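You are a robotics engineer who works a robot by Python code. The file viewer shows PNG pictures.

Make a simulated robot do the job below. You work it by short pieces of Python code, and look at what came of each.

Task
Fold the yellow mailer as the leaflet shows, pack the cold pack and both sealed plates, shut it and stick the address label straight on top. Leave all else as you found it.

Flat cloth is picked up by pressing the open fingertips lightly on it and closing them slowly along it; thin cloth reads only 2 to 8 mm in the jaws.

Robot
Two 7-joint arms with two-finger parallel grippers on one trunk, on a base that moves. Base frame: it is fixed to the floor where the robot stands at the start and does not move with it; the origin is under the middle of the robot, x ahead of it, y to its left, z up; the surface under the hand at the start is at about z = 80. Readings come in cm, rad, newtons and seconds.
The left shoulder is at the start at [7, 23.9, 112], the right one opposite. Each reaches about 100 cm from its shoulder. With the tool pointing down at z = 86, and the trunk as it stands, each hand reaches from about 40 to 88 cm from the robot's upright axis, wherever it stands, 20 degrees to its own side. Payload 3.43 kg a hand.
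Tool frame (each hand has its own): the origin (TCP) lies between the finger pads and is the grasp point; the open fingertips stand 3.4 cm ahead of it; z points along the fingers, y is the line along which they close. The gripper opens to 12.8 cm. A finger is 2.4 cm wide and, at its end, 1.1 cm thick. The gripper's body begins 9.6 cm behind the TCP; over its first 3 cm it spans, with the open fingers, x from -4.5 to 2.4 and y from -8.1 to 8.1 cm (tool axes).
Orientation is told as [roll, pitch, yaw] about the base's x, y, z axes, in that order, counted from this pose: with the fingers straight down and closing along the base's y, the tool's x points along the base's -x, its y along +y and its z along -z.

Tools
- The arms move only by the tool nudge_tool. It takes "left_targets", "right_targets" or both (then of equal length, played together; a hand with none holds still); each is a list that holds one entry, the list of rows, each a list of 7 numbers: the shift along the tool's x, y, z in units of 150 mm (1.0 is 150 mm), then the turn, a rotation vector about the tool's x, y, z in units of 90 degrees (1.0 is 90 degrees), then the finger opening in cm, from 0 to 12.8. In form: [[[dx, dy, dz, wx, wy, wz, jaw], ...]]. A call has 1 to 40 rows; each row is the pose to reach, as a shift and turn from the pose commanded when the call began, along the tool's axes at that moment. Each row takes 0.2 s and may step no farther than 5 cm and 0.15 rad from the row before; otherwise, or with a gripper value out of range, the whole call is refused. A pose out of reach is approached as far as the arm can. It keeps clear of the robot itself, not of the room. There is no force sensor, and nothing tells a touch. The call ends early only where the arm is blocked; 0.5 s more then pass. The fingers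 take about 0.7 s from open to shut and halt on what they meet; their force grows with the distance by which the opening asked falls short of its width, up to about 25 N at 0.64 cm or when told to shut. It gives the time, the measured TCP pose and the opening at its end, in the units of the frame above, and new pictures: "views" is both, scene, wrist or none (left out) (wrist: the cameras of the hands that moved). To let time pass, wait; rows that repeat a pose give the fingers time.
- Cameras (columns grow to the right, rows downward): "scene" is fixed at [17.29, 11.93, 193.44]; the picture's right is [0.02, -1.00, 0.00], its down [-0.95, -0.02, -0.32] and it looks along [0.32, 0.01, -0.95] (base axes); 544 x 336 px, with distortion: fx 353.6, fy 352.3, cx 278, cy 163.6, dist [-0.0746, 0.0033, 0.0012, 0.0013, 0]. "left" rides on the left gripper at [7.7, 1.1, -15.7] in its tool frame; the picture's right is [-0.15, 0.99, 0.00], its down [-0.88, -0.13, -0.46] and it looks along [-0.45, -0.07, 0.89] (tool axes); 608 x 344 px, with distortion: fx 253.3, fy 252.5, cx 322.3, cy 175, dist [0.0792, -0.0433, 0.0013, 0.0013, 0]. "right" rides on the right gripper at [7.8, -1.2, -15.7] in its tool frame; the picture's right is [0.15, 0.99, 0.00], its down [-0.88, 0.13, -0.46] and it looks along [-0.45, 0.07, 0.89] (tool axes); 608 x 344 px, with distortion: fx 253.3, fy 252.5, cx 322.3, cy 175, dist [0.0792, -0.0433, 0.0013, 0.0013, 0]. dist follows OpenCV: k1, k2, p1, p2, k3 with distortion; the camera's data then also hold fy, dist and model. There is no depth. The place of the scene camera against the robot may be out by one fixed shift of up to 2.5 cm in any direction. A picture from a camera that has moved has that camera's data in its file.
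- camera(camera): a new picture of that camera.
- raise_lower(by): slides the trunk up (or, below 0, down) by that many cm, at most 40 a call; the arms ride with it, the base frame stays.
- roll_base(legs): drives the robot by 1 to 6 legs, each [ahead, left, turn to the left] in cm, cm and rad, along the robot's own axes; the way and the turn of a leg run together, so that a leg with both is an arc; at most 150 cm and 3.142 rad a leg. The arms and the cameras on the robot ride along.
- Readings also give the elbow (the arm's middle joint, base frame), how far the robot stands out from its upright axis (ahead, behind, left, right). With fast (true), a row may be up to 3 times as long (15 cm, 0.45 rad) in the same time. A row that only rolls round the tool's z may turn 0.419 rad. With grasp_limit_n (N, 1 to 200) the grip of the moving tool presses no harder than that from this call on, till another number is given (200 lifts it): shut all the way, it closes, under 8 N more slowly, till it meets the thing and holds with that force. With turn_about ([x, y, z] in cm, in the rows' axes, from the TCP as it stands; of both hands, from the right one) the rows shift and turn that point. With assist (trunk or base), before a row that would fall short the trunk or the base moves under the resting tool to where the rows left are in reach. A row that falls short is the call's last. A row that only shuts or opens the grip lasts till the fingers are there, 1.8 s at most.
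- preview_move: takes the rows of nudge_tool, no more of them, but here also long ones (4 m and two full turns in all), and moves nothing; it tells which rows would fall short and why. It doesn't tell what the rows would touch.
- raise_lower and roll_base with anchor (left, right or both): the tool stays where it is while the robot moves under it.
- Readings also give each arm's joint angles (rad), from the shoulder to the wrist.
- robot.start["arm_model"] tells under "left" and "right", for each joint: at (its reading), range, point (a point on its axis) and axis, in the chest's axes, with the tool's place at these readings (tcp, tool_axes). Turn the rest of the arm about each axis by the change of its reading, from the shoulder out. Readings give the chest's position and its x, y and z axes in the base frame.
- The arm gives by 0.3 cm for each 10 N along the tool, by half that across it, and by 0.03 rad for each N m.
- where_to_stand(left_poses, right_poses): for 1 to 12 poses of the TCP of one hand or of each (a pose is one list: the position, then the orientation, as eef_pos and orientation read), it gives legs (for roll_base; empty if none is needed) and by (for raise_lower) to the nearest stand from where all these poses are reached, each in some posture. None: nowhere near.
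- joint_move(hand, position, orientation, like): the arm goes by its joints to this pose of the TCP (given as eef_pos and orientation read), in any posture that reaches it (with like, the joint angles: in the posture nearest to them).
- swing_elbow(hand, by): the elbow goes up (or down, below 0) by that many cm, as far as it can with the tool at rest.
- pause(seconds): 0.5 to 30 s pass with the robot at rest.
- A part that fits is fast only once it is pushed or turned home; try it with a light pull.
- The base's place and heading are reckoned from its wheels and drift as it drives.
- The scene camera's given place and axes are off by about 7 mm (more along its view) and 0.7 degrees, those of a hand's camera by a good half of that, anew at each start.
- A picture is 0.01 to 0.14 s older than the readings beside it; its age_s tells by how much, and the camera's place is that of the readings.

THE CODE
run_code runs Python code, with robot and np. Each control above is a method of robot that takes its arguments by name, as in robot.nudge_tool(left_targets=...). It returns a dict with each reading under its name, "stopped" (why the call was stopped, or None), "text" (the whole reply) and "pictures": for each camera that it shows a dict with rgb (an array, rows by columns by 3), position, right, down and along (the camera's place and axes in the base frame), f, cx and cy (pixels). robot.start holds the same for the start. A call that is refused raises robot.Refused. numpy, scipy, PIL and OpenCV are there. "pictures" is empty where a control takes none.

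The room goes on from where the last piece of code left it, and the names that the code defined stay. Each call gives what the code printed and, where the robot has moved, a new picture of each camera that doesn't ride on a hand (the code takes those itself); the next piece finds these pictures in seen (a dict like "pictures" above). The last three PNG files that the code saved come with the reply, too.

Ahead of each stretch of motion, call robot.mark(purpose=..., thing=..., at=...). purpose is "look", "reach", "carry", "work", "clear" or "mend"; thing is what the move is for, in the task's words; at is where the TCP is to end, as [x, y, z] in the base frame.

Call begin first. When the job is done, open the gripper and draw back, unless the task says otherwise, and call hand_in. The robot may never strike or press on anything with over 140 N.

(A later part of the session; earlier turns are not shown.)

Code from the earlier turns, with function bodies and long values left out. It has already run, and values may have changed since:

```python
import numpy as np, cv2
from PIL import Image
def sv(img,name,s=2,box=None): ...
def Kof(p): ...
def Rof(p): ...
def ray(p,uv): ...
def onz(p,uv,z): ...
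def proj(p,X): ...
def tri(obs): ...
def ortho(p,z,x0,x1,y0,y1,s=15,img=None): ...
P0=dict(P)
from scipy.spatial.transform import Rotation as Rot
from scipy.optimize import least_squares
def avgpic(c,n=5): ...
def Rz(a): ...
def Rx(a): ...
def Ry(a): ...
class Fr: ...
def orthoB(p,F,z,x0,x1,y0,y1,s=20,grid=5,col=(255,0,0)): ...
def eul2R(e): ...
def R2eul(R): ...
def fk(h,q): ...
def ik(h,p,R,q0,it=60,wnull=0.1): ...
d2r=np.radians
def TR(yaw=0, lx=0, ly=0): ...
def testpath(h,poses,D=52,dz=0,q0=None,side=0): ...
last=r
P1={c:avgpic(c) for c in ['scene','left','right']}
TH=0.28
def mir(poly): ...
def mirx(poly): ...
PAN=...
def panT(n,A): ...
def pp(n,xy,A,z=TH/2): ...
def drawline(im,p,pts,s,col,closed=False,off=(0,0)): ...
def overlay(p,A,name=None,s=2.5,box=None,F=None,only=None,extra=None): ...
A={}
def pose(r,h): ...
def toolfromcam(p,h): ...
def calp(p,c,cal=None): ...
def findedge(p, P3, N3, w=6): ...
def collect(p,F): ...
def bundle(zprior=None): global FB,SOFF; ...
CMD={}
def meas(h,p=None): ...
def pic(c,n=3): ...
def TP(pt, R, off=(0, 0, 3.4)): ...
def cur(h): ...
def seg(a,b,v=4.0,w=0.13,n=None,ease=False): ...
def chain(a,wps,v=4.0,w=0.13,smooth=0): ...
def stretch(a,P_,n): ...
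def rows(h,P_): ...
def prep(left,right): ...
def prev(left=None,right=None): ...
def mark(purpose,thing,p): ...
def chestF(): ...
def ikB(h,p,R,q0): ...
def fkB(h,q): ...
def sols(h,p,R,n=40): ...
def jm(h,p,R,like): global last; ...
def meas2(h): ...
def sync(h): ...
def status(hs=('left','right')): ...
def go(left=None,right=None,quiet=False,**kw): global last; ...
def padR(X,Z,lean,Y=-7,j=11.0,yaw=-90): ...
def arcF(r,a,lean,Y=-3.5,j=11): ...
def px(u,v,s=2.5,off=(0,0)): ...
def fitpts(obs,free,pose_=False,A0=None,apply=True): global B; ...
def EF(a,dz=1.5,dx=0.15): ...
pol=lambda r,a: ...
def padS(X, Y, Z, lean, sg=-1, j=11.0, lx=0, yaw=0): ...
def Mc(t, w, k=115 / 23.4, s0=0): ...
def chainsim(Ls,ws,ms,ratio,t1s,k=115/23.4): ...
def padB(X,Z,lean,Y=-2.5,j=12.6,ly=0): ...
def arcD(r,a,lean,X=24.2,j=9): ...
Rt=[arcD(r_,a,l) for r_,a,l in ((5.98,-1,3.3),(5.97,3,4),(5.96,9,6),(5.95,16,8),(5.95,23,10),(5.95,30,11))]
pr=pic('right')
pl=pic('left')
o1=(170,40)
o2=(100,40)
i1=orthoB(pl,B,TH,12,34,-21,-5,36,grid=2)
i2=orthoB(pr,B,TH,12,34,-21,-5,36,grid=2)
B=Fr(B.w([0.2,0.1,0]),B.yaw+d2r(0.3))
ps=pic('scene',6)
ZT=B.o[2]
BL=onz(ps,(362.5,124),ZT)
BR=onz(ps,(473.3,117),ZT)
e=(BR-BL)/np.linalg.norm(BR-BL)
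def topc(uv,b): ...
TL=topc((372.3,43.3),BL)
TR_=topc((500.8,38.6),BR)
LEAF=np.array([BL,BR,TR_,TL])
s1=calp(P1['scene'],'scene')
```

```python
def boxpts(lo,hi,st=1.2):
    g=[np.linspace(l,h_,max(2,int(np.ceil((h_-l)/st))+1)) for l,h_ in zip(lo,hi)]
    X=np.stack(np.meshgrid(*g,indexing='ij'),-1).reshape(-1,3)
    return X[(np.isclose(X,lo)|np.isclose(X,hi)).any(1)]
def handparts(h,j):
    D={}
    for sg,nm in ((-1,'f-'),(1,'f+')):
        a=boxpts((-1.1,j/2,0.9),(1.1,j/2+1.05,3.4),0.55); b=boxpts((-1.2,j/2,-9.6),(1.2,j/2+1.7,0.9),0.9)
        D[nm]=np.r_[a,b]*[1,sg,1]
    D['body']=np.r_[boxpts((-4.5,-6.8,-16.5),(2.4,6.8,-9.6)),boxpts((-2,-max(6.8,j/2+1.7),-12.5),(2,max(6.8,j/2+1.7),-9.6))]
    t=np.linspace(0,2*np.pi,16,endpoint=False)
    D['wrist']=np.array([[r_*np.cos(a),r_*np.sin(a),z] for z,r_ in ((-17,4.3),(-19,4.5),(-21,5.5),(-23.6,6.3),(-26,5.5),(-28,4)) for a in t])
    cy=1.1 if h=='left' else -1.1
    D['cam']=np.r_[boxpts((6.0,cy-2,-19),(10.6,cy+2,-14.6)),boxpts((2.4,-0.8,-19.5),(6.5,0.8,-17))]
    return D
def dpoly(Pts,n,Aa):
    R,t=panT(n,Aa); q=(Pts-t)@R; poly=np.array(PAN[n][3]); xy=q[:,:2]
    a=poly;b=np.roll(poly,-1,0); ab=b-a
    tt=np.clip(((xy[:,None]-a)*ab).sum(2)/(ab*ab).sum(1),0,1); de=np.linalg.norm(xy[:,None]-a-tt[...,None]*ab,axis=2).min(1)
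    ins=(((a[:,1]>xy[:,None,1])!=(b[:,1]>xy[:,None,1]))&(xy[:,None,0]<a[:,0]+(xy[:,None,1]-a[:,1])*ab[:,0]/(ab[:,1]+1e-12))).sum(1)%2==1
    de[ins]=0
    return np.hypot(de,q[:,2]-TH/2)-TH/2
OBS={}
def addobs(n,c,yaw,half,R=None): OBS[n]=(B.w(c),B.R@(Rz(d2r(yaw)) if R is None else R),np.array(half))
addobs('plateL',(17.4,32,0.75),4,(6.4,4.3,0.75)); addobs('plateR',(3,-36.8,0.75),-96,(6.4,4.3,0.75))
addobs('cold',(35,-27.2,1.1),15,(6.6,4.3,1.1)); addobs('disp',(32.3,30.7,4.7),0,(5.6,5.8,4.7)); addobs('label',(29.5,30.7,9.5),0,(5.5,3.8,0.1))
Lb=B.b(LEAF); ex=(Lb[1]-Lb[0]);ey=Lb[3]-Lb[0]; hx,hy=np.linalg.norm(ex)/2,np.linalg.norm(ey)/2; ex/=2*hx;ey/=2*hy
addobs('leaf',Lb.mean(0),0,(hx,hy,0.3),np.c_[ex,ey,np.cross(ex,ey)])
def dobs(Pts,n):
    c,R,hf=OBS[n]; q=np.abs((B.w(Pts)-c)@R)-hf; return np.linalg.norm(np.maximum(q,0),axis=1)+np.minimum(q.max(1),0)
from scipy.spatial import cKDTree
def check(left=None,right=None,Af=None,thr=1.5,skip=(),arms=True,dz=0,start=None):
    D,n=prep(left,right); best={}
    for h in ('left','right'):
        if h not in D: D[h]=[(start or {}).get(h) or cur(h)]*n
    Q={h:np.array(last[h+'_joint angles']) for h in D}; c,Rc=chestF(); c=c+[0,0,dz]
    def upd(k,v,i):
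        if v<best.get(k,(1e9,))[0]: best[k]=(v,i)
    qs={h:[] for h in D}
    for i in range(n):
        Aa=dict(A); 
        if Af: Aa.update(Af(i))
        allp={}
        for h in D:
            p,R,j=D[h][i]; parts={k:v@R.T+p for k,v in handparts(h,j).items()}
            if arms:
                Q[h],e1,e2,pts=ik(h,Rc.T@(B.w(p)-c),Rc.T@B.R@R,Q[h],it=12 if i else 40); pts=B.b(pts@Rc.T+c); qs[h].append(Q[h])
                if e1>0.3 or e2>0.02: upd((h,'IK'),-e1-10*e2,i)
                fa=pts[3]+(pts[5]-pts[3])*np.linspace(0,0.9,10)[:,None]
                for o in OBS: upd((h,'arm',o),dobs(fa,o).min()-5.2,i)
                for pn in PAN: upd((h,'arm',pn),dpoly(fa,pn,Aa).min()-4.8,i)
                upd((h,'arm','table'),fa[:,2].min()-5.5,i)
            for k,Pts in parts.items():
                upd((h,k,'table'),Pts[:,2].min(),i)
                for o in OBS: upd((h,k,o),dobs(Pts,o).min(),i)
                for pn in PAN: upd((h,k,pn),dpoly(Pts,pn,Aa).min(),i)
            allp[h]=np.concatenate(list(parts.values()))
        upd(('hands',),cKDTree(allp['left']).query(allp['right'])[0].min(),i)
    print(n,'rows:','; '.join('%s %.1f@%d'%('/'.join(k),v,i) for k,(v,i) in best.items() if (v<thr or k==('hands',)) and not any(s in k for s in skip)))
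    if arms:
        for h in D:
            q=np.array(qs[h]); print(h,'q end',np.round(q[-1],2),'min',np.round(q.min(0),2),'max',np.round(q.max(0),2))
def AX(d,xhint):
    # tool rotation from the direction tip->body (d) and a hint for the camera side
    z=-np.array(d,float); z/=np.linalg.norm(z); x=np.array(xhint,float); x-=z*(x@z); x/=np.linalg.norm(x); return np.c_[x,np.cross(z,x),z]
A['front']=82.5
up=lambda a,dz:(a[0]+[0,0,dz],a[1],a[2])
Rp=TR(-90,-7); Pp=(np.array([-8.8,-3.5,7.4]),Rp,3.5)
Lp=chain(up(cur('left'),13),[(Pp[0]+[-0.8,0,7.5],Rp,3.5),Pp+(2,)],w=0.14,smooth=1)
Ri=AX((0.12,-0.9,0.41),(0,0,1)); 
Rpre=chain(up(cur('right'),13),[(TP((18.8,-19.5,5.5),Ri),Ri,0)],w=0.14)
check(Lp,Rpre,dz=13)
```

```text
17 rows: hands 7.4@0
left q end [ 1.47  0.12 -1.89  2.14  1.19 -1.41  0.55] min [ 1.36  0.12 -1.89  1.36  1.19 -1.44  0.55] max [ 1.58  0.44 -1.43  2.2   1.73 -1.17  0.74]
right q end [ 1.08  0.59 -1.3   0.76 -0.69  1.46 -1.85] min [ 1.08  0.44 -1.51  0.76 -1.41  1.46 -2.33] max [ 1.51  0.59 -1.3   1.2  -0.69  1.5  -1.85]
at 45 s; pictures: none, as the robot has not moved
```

```python
mark('reach','front wall of the yellow mailer',Pp[0])
last=robot.raise_lower(by=12); print(last['stopped'],last['chest position'])
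for h in CMD: CMD[h]=(CMD[h][0]+[0,0,12],CMD[h][1])
status()
Lp=chain(cur('left'),[(Pp[0]+[-0.8,0,7.5],Rp,3.5),Pp+(2,)],w=0.14,smooth=1)
Rpre=chain(cur('right'),[(TP((18.8,-19.5,5.5),Ri),Ri,0)],w=0.14)
Rpre=stretch(cur('right'),Rpre,len(Lp))
r=prev(Lp,Rpre)
if 'every row' in r['text']:
    go(Lp,Rpre)
    pr=pic('right');pl=pic('left')
    overlay(pr,A,'r.png',2.5); overlay(pl,A,'l.png',2.5)
```

```text
None [-8.34, 6.84, 123.52]
left tcp [23.65  2.53 14.87] cam-cmd [ 0.09  0.1  -0.03] eef-cmd [0.17 0.02 0.11] rot [ 0.004 -0.005 -0.001] jaw 0.03 q [ 1.37  0.44 -1.44  1.3   1.77 -1.12  0.8 ]
right tcp [ 23.63 -12.47  19.21] cam-cmd [ 0.14  0.13 -0.08] eef-cmd [ 0.28  0.03 -0.16] rot [ 0.003 -0.003 -0.002] jaw 9.04 q [ 1.51  0.44 -1.47  1.27 -1.52  1.48 -2.35]
17 rows; every row is in reach
left tcp [-8.74 -3.24  7.38] cam-cmd [ 0.06  0.26 -0.02] eef-cmd [0.16 0.24 0.03] rot [ 0.004 -0.003 -0.001] jaw 3.5 q [ 1.48  0.12 -1.86  2.16  1.22 -1.44  0.56]
right tcp [ 19.33 -22.5    6.8 ] cam-cmd [ 0.12  0.07 -0.09] eef-cmd [0.17 0.13 0.08] rot [-0.     0.004  0.003] jaw 0.0 q [ 1.04  0.6  -1.17  0.82 -0.78  1.48 -1.78]
at 52 s; pictures: scene, r.png, l.png
```

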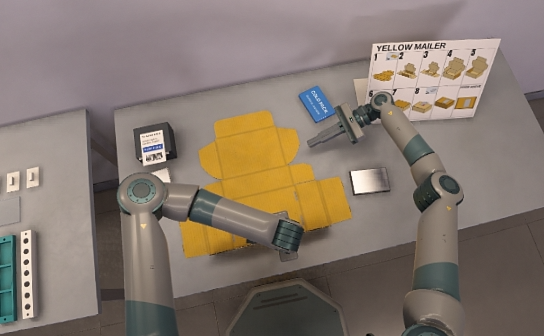

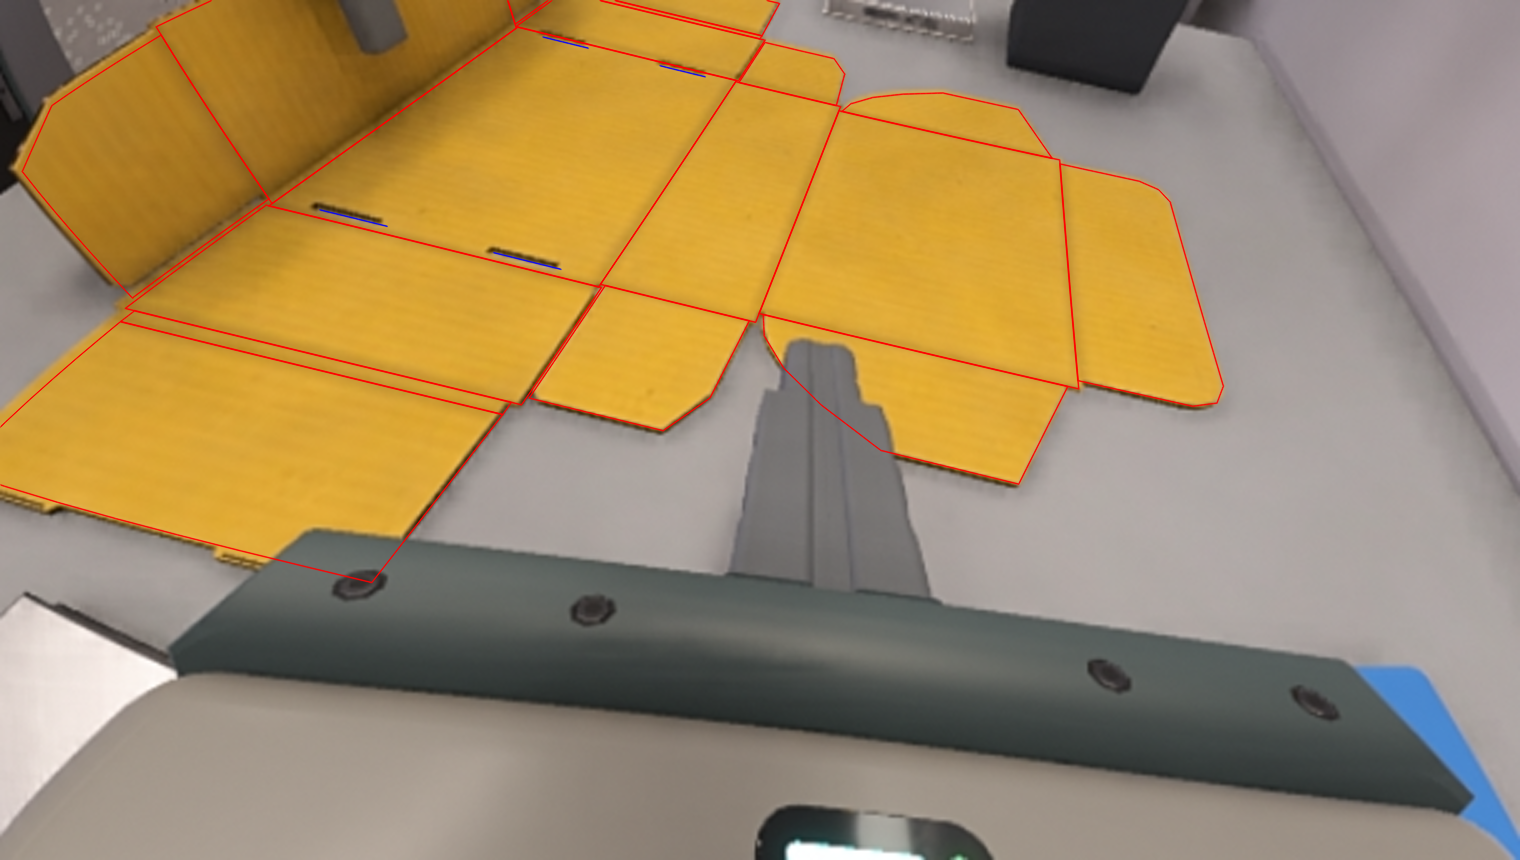

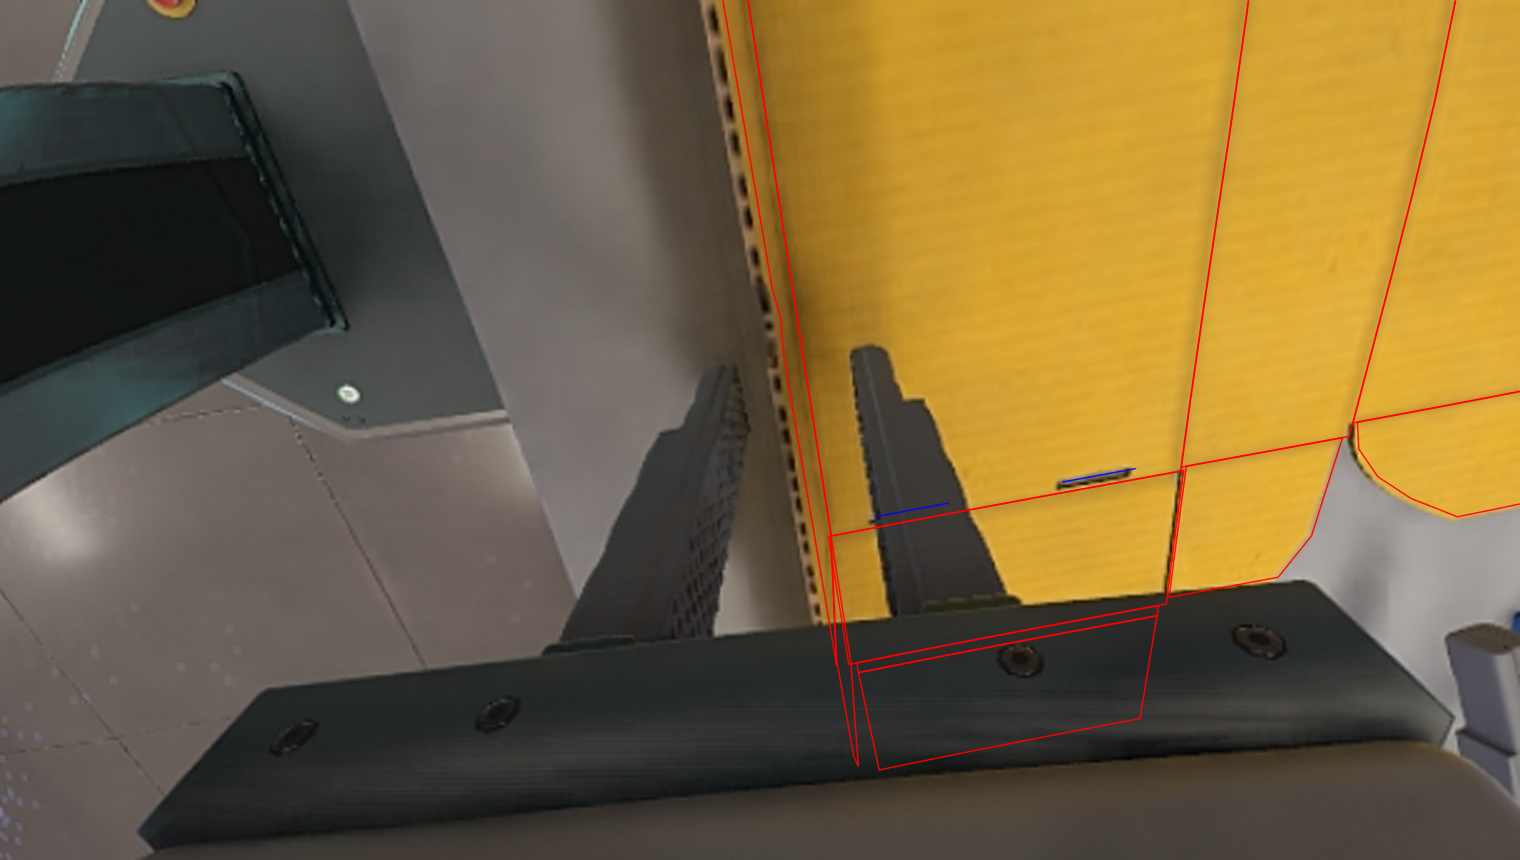

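```python
Rp=TR(-90,-8.5); Pp=(np.array([-9.1,-3.5,7.4]),Rp,0)
def liftF(a,b,P0=Pp):
    # front crease goes round the far edge by a degrees, the hand turns by b
    hinge=np.array([-7.9,P0[0][1],0.14]); piv=np.array([37.6,P0[0][1],0.0])
    hn=Ry(d2r(a))@(hinge-piv)+piv; Rb=Ry(d2r(b))
    return (hn+Rb@(P0[0]-hinge),Rb@P0[1],P0[2])
L=[(Pp[0],Rp,1.5),Pp,Pp]+[liftF(a,a*0.72) for a in (1,3,6,9.5,13,16,18)]
mark('work','raise the yellow mailer by its front wall',L[-1][0])
go(L)
pr=pic('right');pl=pic('left')
sv(pr['rgb'],'r.png',2.5); sv(pl['rgb'],'l.png',2.5)
```

```text
left tcp [-5.34 -3.43 21.66] cam-cmd [-0.17  0.07  0.12] eef-cmd [-0.04  0.21  0.19] rot [ 0.    -0.006 -0.002] jaw 0.27 q [ 1.65  0.21 -1.61  2.02  1.7  -1.5   0.27]
right tcp [ 19.32 -22.5    6.8 ] cam-cmd [ 0.11  0.07 -0.1 ] eef-cmd [0.16 0.13 0.08] rot [0.    0.004 0.003] jaw 0.0 q [ 1.04  0.59 -1.17  0.8  -0.79  1.48 -1.8 ]
at 54 s; pictures: scene, r.png, l.png
```

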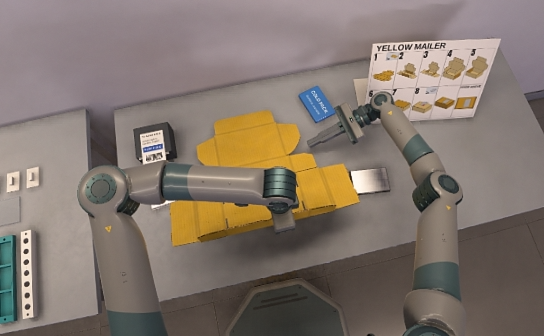

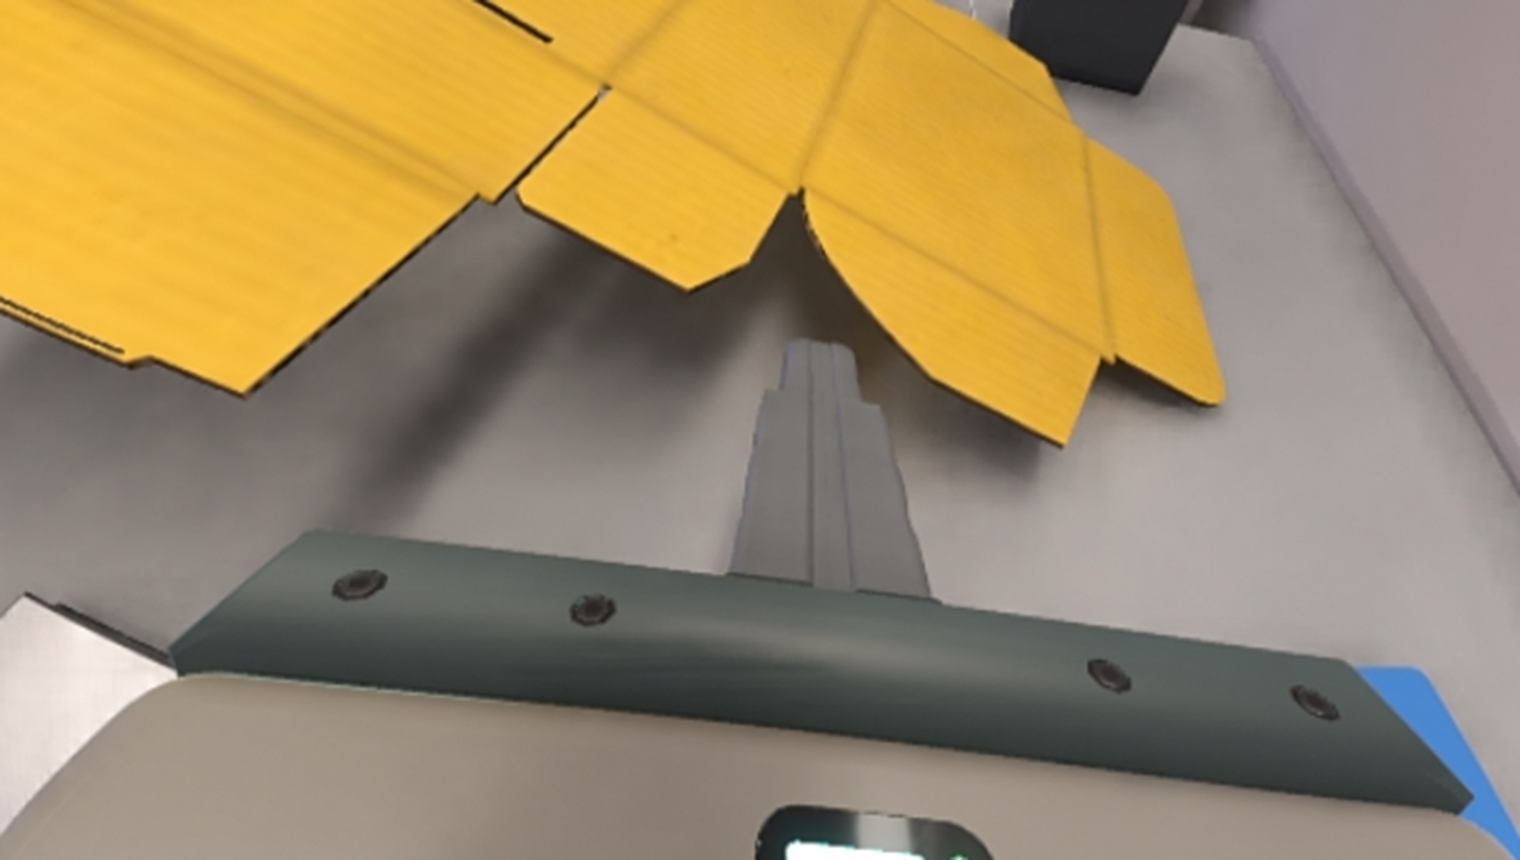

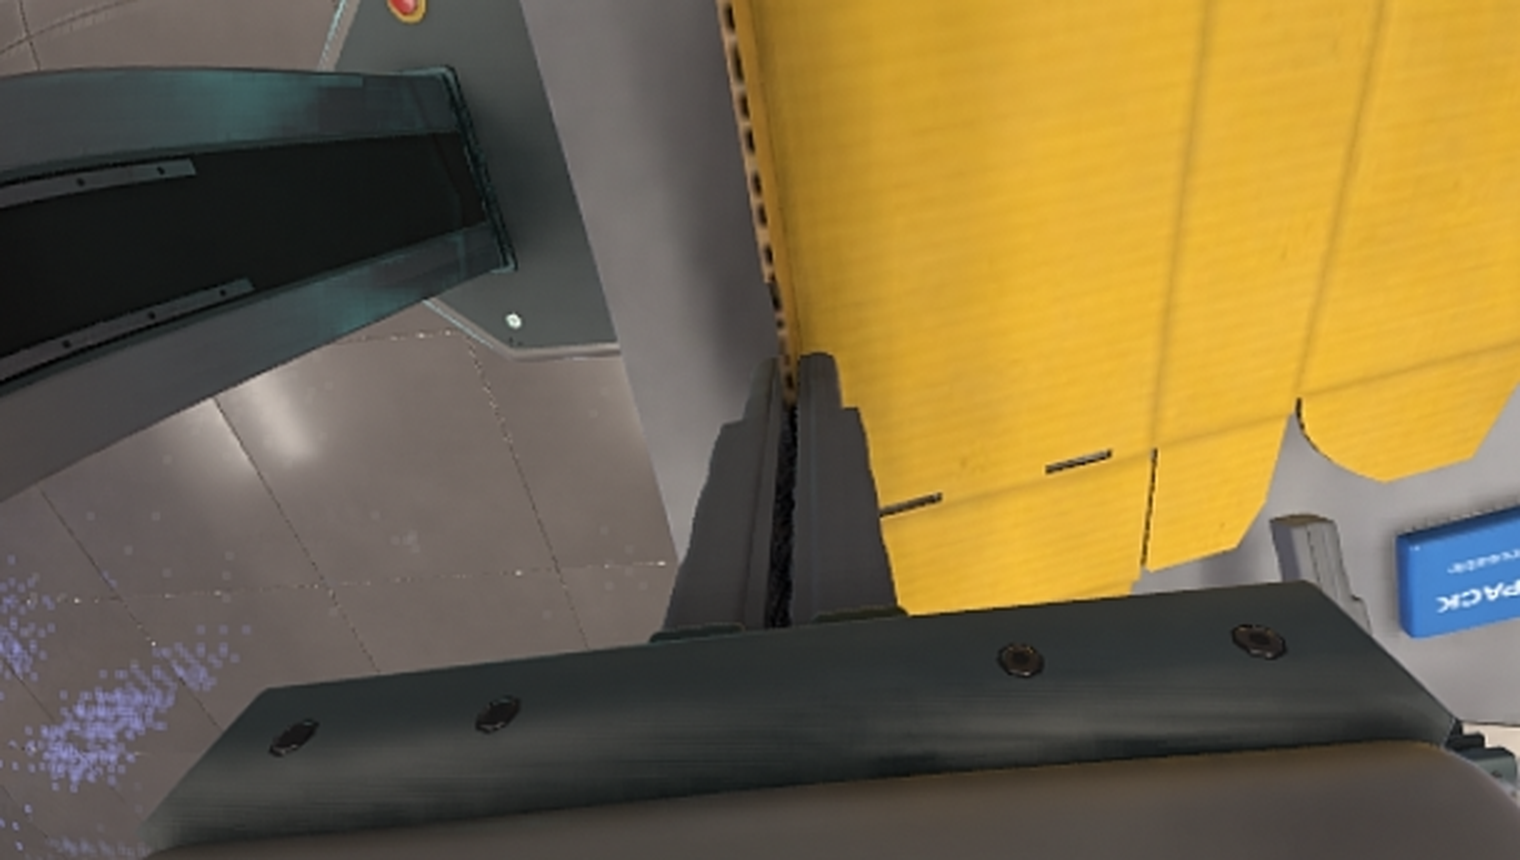

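```python
for nm,a_,b_ in (('V apex',(803,190),(1299,398)),('dust c1',(930,378),(1385,481)),('dust c2',(1062,444),(1474,458)),('ear c',(690,290),(1236,547)),('slit',(606,88),(1156,450))):
    X,e=tri([(pr,px(*a_)),(pl,px(*b_))]); print(nm,np.round(B.b(X),2),e)
```

```text
V apex [ 16.52 -11.39   6.89] [0.11, 0.11]
dust c1 [ 22.7  -17.84   4.99] [0.03, 0.03]
dust c2 [ 28.   -17.87   3.41] [0.03, 0.03]
ear c [ 14.62 -19.49   7.64] [0.16, 0.16]
slit [  9.36 -12.16   9.31] [0.07, 0.07]
at 54 s; pictures: none, as the robot has not moved
```

```python
def tipP(X,Y,Z,R,j=0): return (TP((X,Y,Z),R),R,j)
Rt=chain(cur('right'),[tipP(17.8,-15.5,3.4,Ri)+(2.5,),tipP(17.1,-9.3,1.55,Ri)+(2.0,)])
L=[cur('left')]*(len(Rt)-1)+[liftF(a,b) for a,b in ((17,12.2),(14,10),(10.5,7.3),(7,4.5),(4,2),(2,0.5),(0.8,0),(0.05,0))]
mark('reach','lid of the yellow mailer',Rt[-1][0])
go(L,Rt)
pr=pic('right');pl=pic('left')
overlay(pr,A,'r.png',2.5); overlay(pl,A,'l.png',2.5)
```

```text
left tcp [-9.24 -3.32  7.25] cam-cmd [-0.14  0.18 -0.19] eef-cmd [ 0.07  0.18 -0.03] rot [ 0.002 -0.004  0.001] jaw 0.27 q [ 1.48  0.11 -1.88  2.18  1.18 -1.45  0.6 ]
right tcp [ 17.65 -12.11   2.92] cam-cmd [ 0.14  0.26 -0.03] eef-cmd [ 0.16  0.16 -0.01] rot [0.004 0.005 0.003] jaw 0.0 q [ 0.96  0.53 -1.18  0.98 -0.84  1.26 -1.71]
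at 58 s; pictures: scene, r.png, l.png
```

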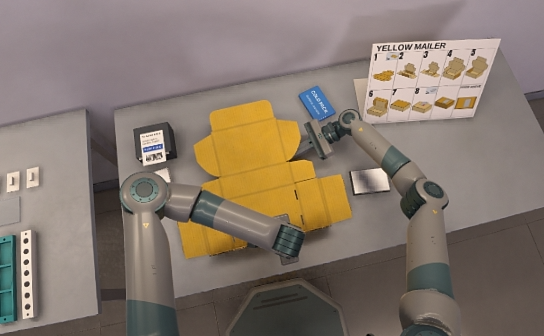

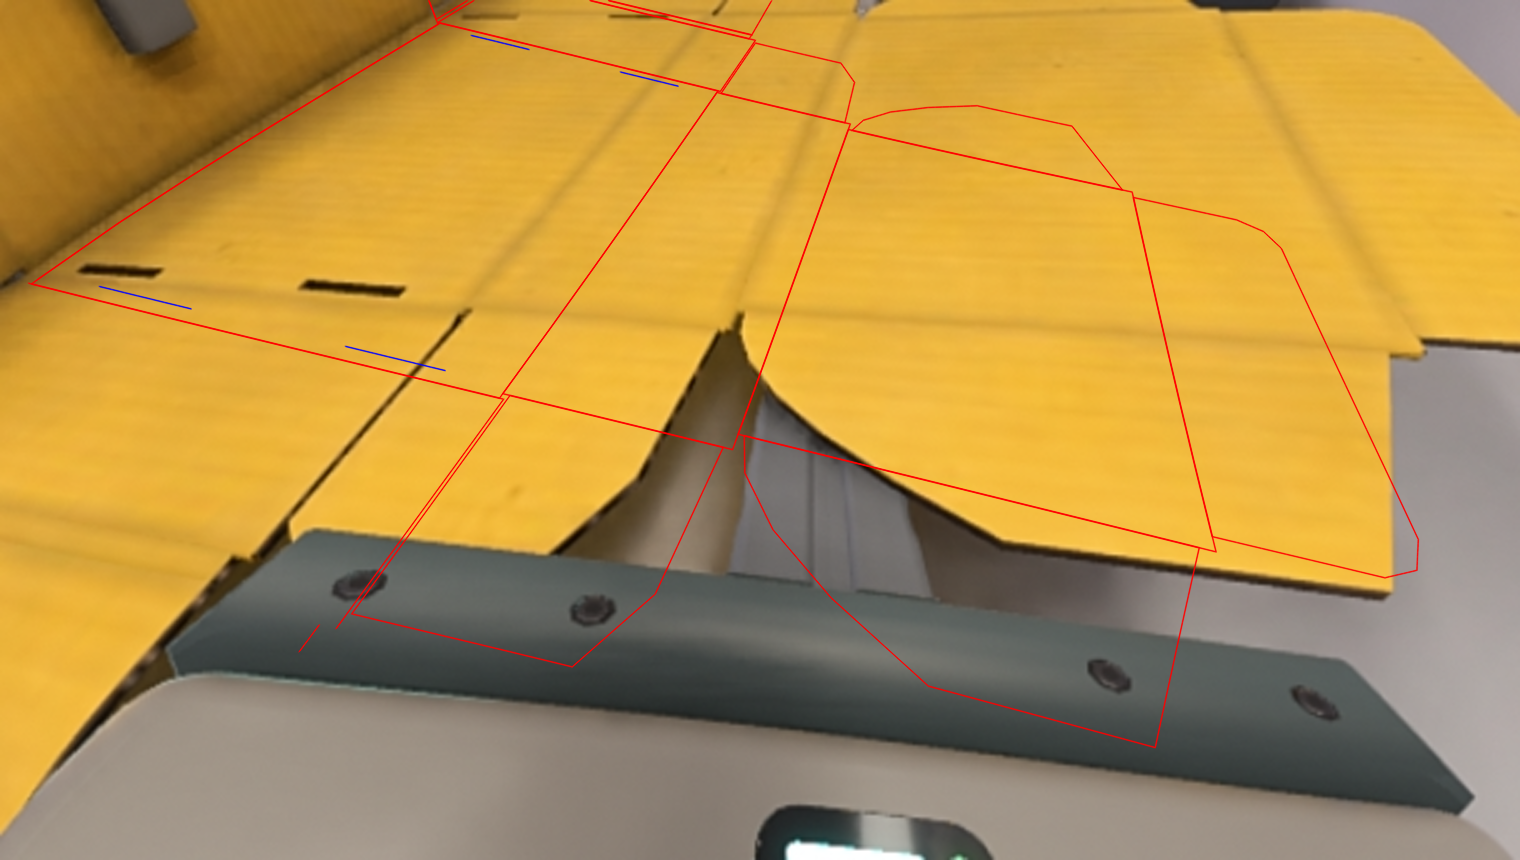

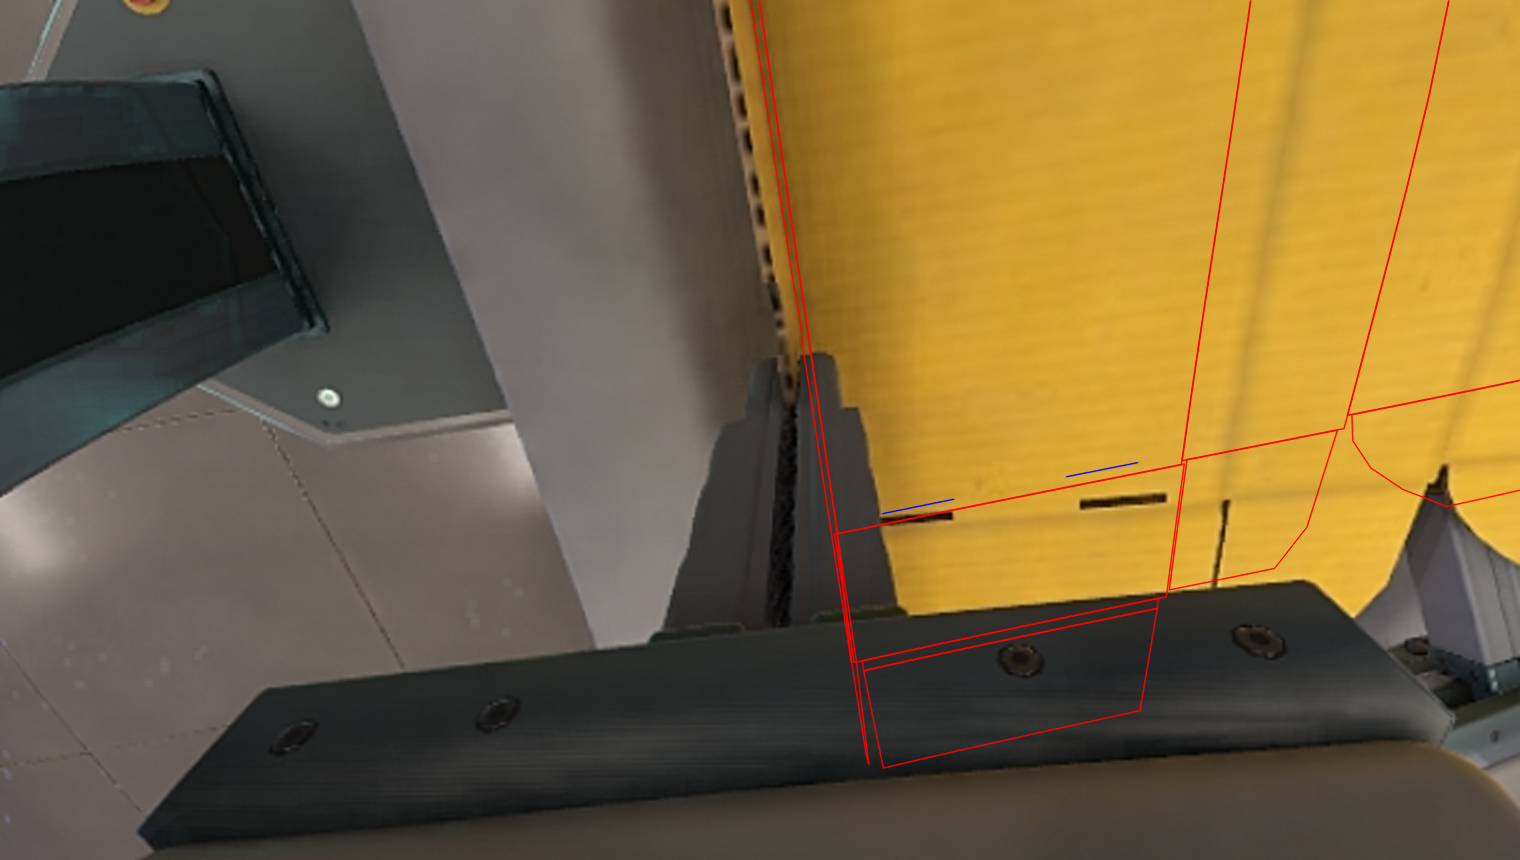

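```python
a=cur('left'); R1=TR(-90,-16)
L=[(a[0]+[-0.4,0,0],a[1],3),(a[0]+[-0.9,0,0.2],a[1],5)]
L+=chain(L[-1],[(TP((-9.6,-4,9.8),R1),R1,4.5,2.2)])
mark('reach','base of the yellow mailer',L[-1][0])
go(L)
pr=pic('right');pl=pic('left')
overlay(pr,A,'r.png',2.5); overlay(pl,A,'l.png',2.5)
```

```text
left tcp [-10.61  -3.83  13.03] cam-cmd [-0.07  0.17 -0.04] eef-cmd [-0.03  0.2  -0.02] rot [ 0.005 -0.001 -0.002] jaw 4.48 q [ 1.57  0.04 -1.83  2.29  1.2  -1.58  0.76]
right tcp [ 17.66 -12.11   2.93] cam-cmd [ 0.15  0.26 -0.02] eef-cmd [0.17 0.16 0.  ] rot [0.003 0.005 0.003] jaw 0.0 q [ 0.97  0.53 -1.21  0.98 -0.82  1.26 -1.72]
at 60 s; pictures: scene, r.png, l.png
```

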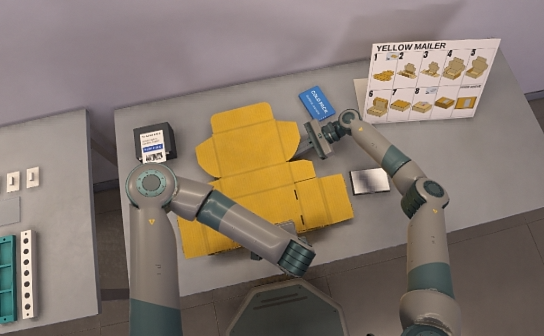

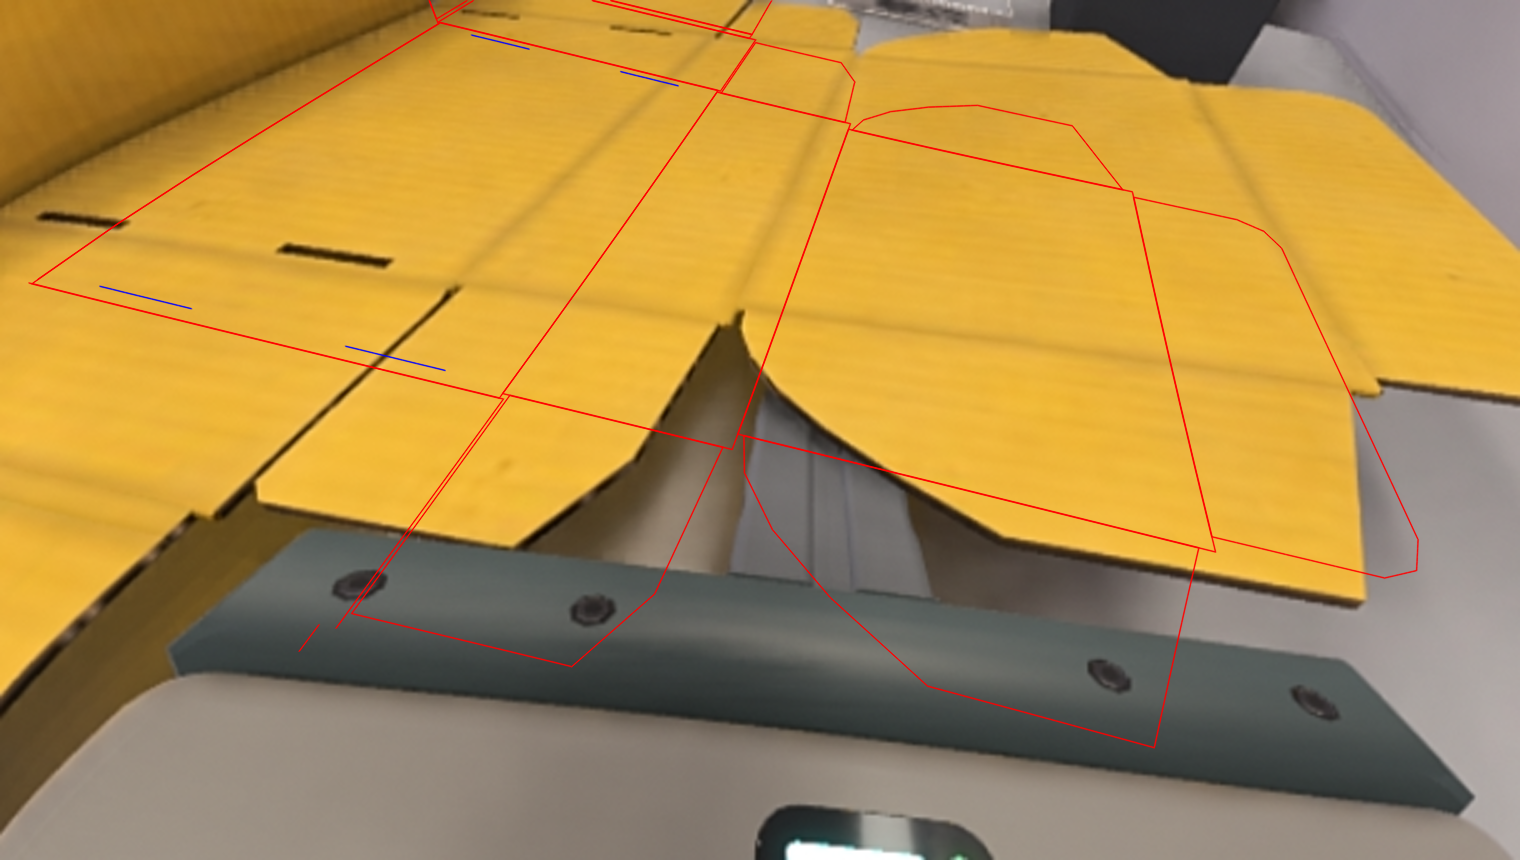

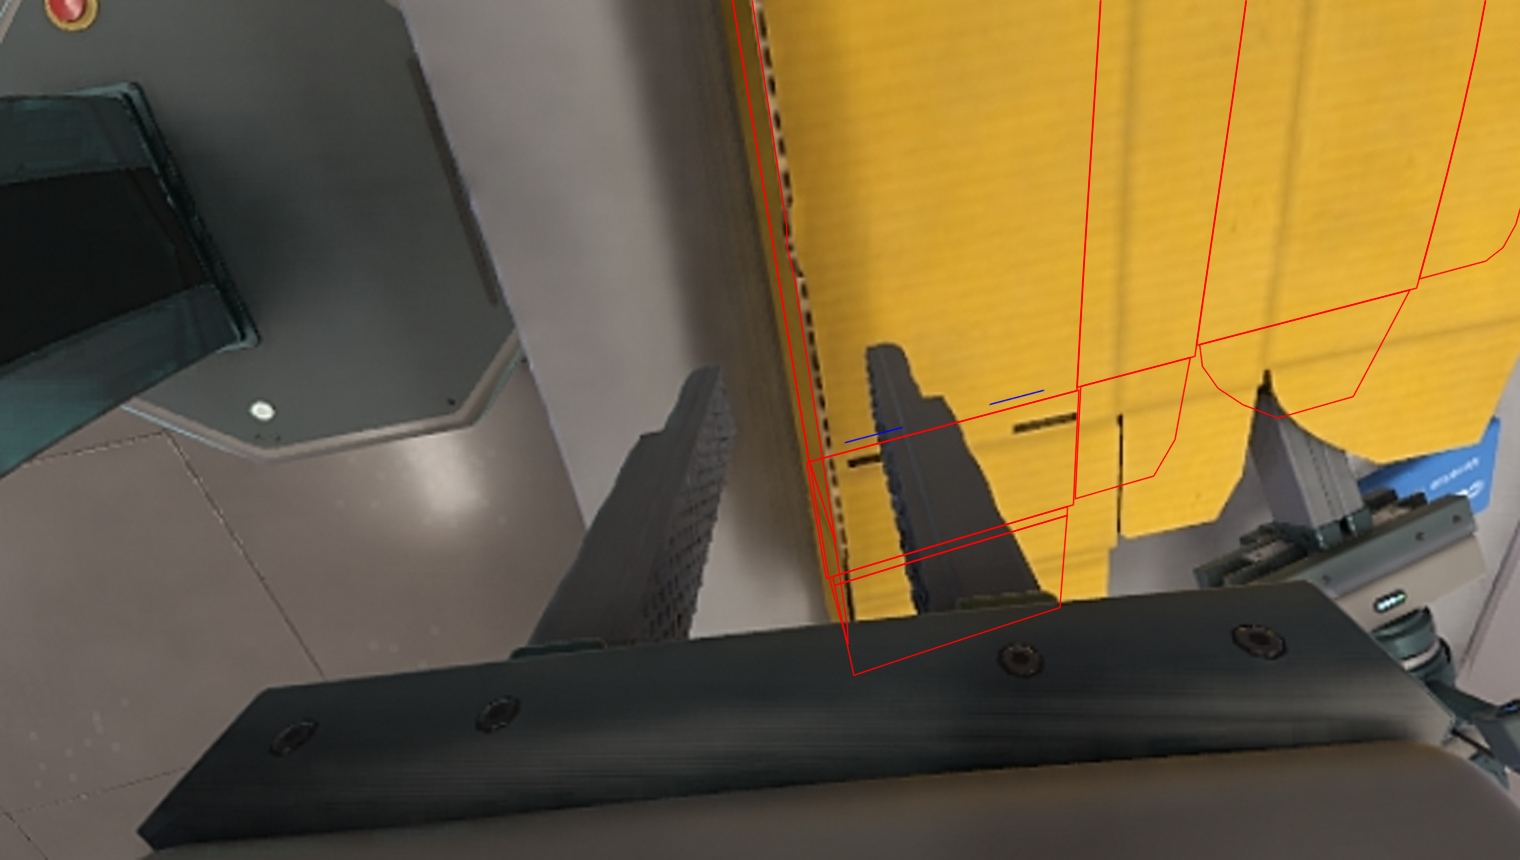

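```python
def fit6(obs,free):
    def un(v):
        a=dict(A); a.update(dict(zip(free,v[6:]))); return a,Rot.from_rotvec(v[:3]).as_matrix(),v[3:6]
    def res(v):
        a,R,t=un(v); return np.concatenate([proj(p,B.w(R@pp(n,xy,a)+t))-np.array(uv) for p,n,xy,uv in obs])
    s=least_squares(res,np.r_[np.zeros(6),[A.get(n,0) for n in free]]); a,R,t=un(s.x)
    print('rot',np.round(np.degrees(s.x[:3]),1),'t',np.round(t,2),dict(zip(free,np.round(s.x[6:],1))),np.round(s.fun,1)); return a,R,t
obs=[(pr,'base',(-5.77,-11.37),px(40,216)),(pr,'base',(2.55,-11.37),px(281,249)),(pr,'base',(5.77,-11.37),px(390,263)),(pr,'base',(-5.77,11.37),px(462,12)),(pr,'base',(5.77,11.37),px(670,33)),
(pl,'base',(-5.77,-11.37),px(849,464)),(pl,'base',(2.55,-11.37),px(1015,429)),(pl,'base',(5.77,-11.37),px(1077,416)),(pr,'lid',(15.45,-11.03),px(741,314)),(pl,'lid',(15.45,-11.03),px(1267,372)),
(pr,'lid',(30.55,-11.03),px(1381,391)),(pr,'dustR',(27.72,-17.6),px(1363,601)),(pl,'front',(-15.3,-1.05),px(800,275))]
a_,R_,t_=fit6(obs,['back','lid','dustR','front'])
for n,xy in (('front',(-15.3,-4)),('base',(-7.8,-4)),('base',(-1,-5)),('lid',(15.3,-11))): print(n,np.round(R_@pp(n,xy,a_)+t_,2))
```

```text
rot [-3.6 -6.6 -0.1] t [-0.36  0.16  2.39] {'back': np.float64(-1.0), 'lid': np.float64(3.0), 'dustR': np.float64(5.5), 'front': np.float64(90.3)} [ 0.6 -0.  -0.2  0.  -0.9  1.   0.1 -0.5  0.6  0.3  1.4 -0.8  1.1 -0.6
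  1.7 -0.7 -2.5  0.4  0.7 -1.5 -1.9 -1.5  1.1  1.1 -0.  -0. ]
front [-8.97 -3.35  9.32]
base [-8.14 -3.83  1.89]
base [-1.4  -4.82  2.73]
lid [ 14.78 -10.79   4.83]
at 60 s; pictures: none, as the robot has not moved
```

```python
A['front']=90
Rh=TR(0,-32,0); dh=-Rh[:,2]; tp=np.array([-0.9,-5,0.05])
L=chain(cur('left'),[tipP(-9.3,-4.3,12,TR(-78,-18),2.5),tipP(-7.3,-5,11.6,TR(-25,-27),0),tipP(*(tp+dh*9),Rh),tipP(*(tp+dh*3.6),Rh)+(2.2,),tipP(*tp,Rh)+(0.9,)],w=0.145,smooth=1)
check(L,Af=lambda i:{'back':25},skip=('dustR','lid','back','bearR'))
r=prev(L)
if 'every row' in r['text']:
    mark('work','press the base of the yellow mailer',L[-1][0])
    go(L)
    pr=pic('right');pl=pic('left'); A['back']=25
    overlay(pr,A,'r.png',2.5); overlay(pl,A,'l.png',2.5)
```

```text
20 rows: left/f-/table -0.5@19; left/f-/base -0.1@19; left/f-/front 0.6@15; left/f+/table -0.5@19; left/f+/base -0.1@19; left/f+/front 0.6@15; right/f-/table 0.5@0; right/f+/table 0.5@0; hands 16.3@19
left q end [ 1.31  0.06 -1.96  2.09  0.67 -1.69  2.19] min [ 1.31 -0.06 -1.99  2.09  0.67 -1.71  0.9 ] max [ 1.69  0.06 -1.86  2.32  1.23 -1.49  2.41]
right q end [ 0.97  0.53 -1.21  0.98 -0.82  1.25 -1.72] min [ 0.97  0.53 -1.21  0.98 -0.82  1.25 -1.72] max [ 0.97  0.53 -1.21  0.98 -0.82  1.25 -1.71]
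20 rows; every row is in reach
left tcp [-3.1  -4.81  3.73] cam-cmd [-0.4   0.19  0.8 ] eef-cmd [-0.39  0.3   0.92] rot [ 0.003 -0.001 -0.001] jaw 0.0 q [ 1.43  0.01 -2.05  2.11  0.75 -1.61  2.3 ]
right tcp [ 17.45 -12.12   3.03] cam-cmd [-0.06  0.25  0.08] eef-cmd [ 0.05  0.32 -0.01] rot [0.002 0.002 0.005] jaw 0.0 q [ 0.97  0.53 -1.2   0.97 -0.82  1.26 -1.72]
at 64 s; pictures: scene, r.png, l.png
```

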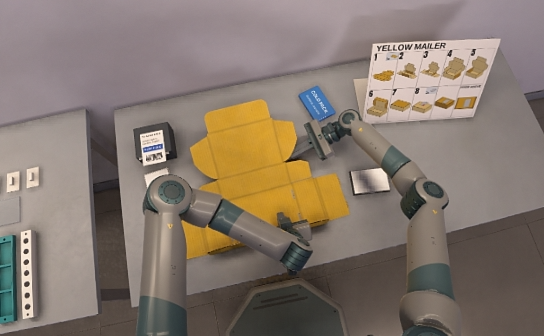

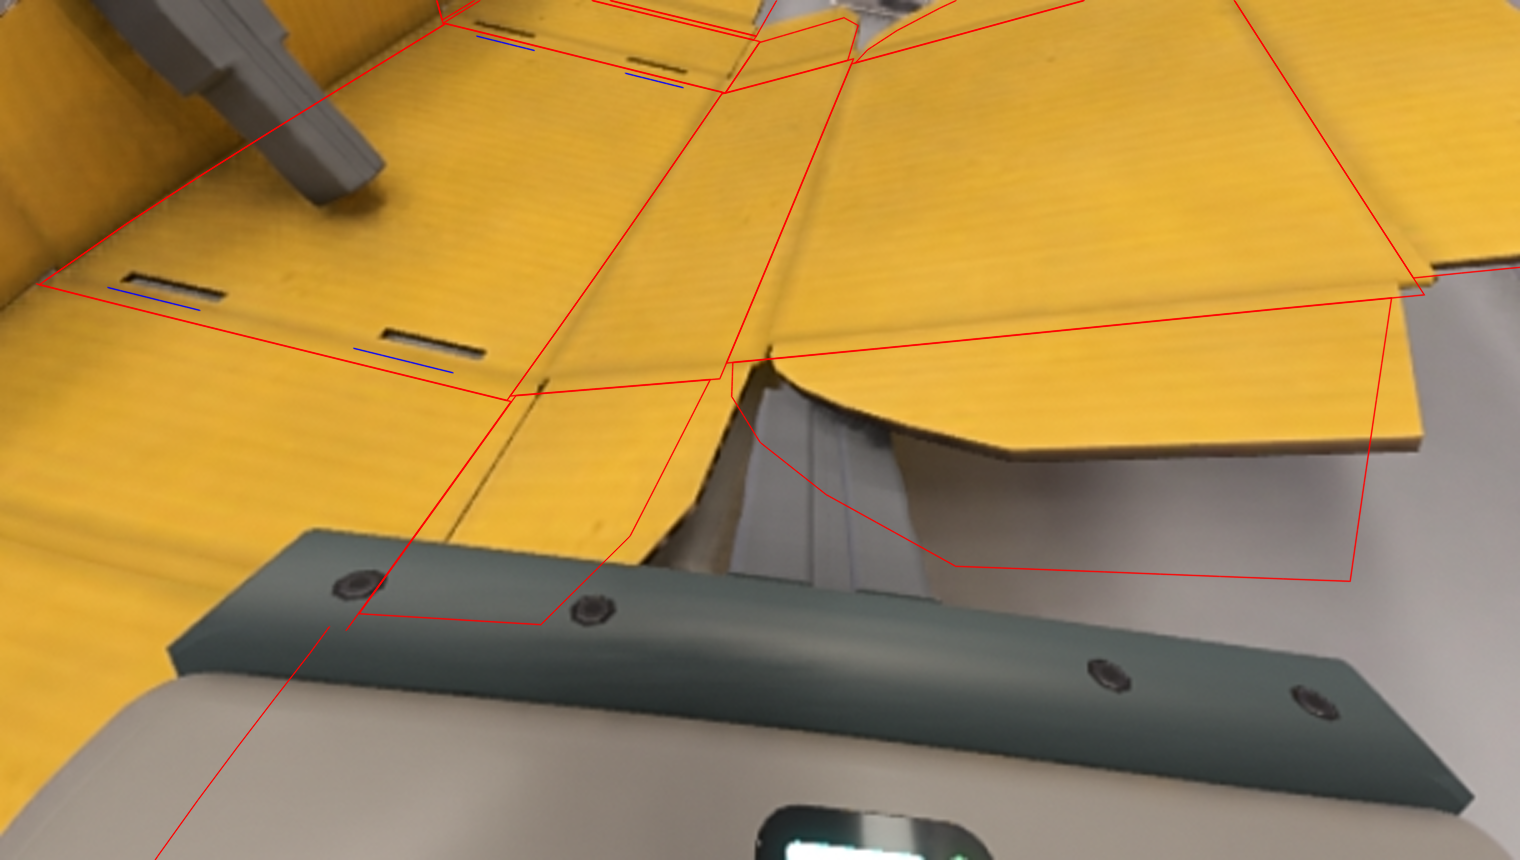

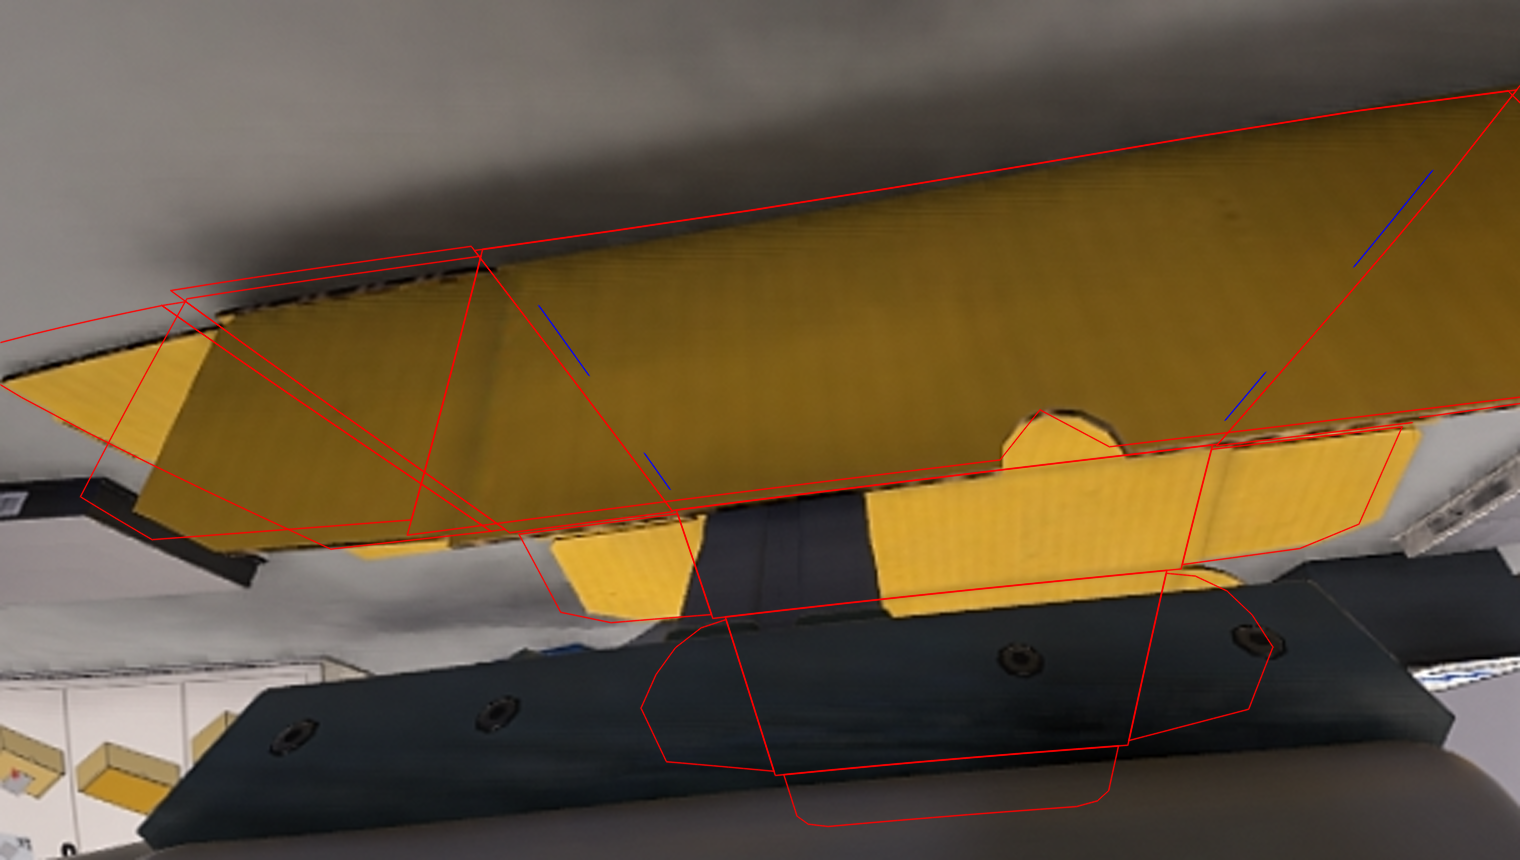

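```python
obs=[(pr,'base',(-5.77,-11.37),px(127,278)),(pr,'base',(-2.55,-11.37),px(223,297)),(pr,'base',(2.55,-11.37),px(384,334)),(pr,'base',(5.77,-11.37),px(484,354)),(pr,'base',(-5.77,11.37),px(476,23)),(pr,'base',(5.77,11.37),px(686,71)),
(pr,'lid',(15.45,-11.03),px(769,348)),(pr,'lid',(30.55,-11.03),px(1436,280)),(pr,'dustR',(27.72,-17.6),px(1420,441)),(pr,'dustR',(22.05,-17.6),px(1010,455)),(pl,'front',(-15.3,-1.05),px(1001,470)),(pl,'front',(-15.3,1.05),px(1127,456))]
fitpts(obs,['back','lid','dustR','front'],True)
p_,R_,j_=cur('right'); print('right tip',np.round(p_+R_[:,2]*3.4,2),np.round(-R_[:,2],2)); p_,R_,j_=cur('left'); print('left tip',np.round(p_+R_[:,2]*3.4,2))
```

```text
{'back': np.float64(24.53), 'lid': np.float64(-0.84), 'dustR': np.float64(18.53), 'front': np.float64(90.01), 'dx': np.float64(0.39), 'dy': np.float64(0.5), 'dyaw': np.float64(1.9)} res [ 3.4  3.6  3.2  4.4  1.6  3.4  1.2  4.1  1.4  4.1  0.5  4.3 -1.1 -0.4
 -4.5 -1.3  0.1 -0.1 -3.5  0.4  0.7  0.5 -0.2 -0.4]
right tip [ 16.38 -10.35   1.55] [ 0.09 -0.91  0.41]
left tip [-1.47 -5.46  0.05]
at 64 s; pictures: none, as the robot has not moved
```

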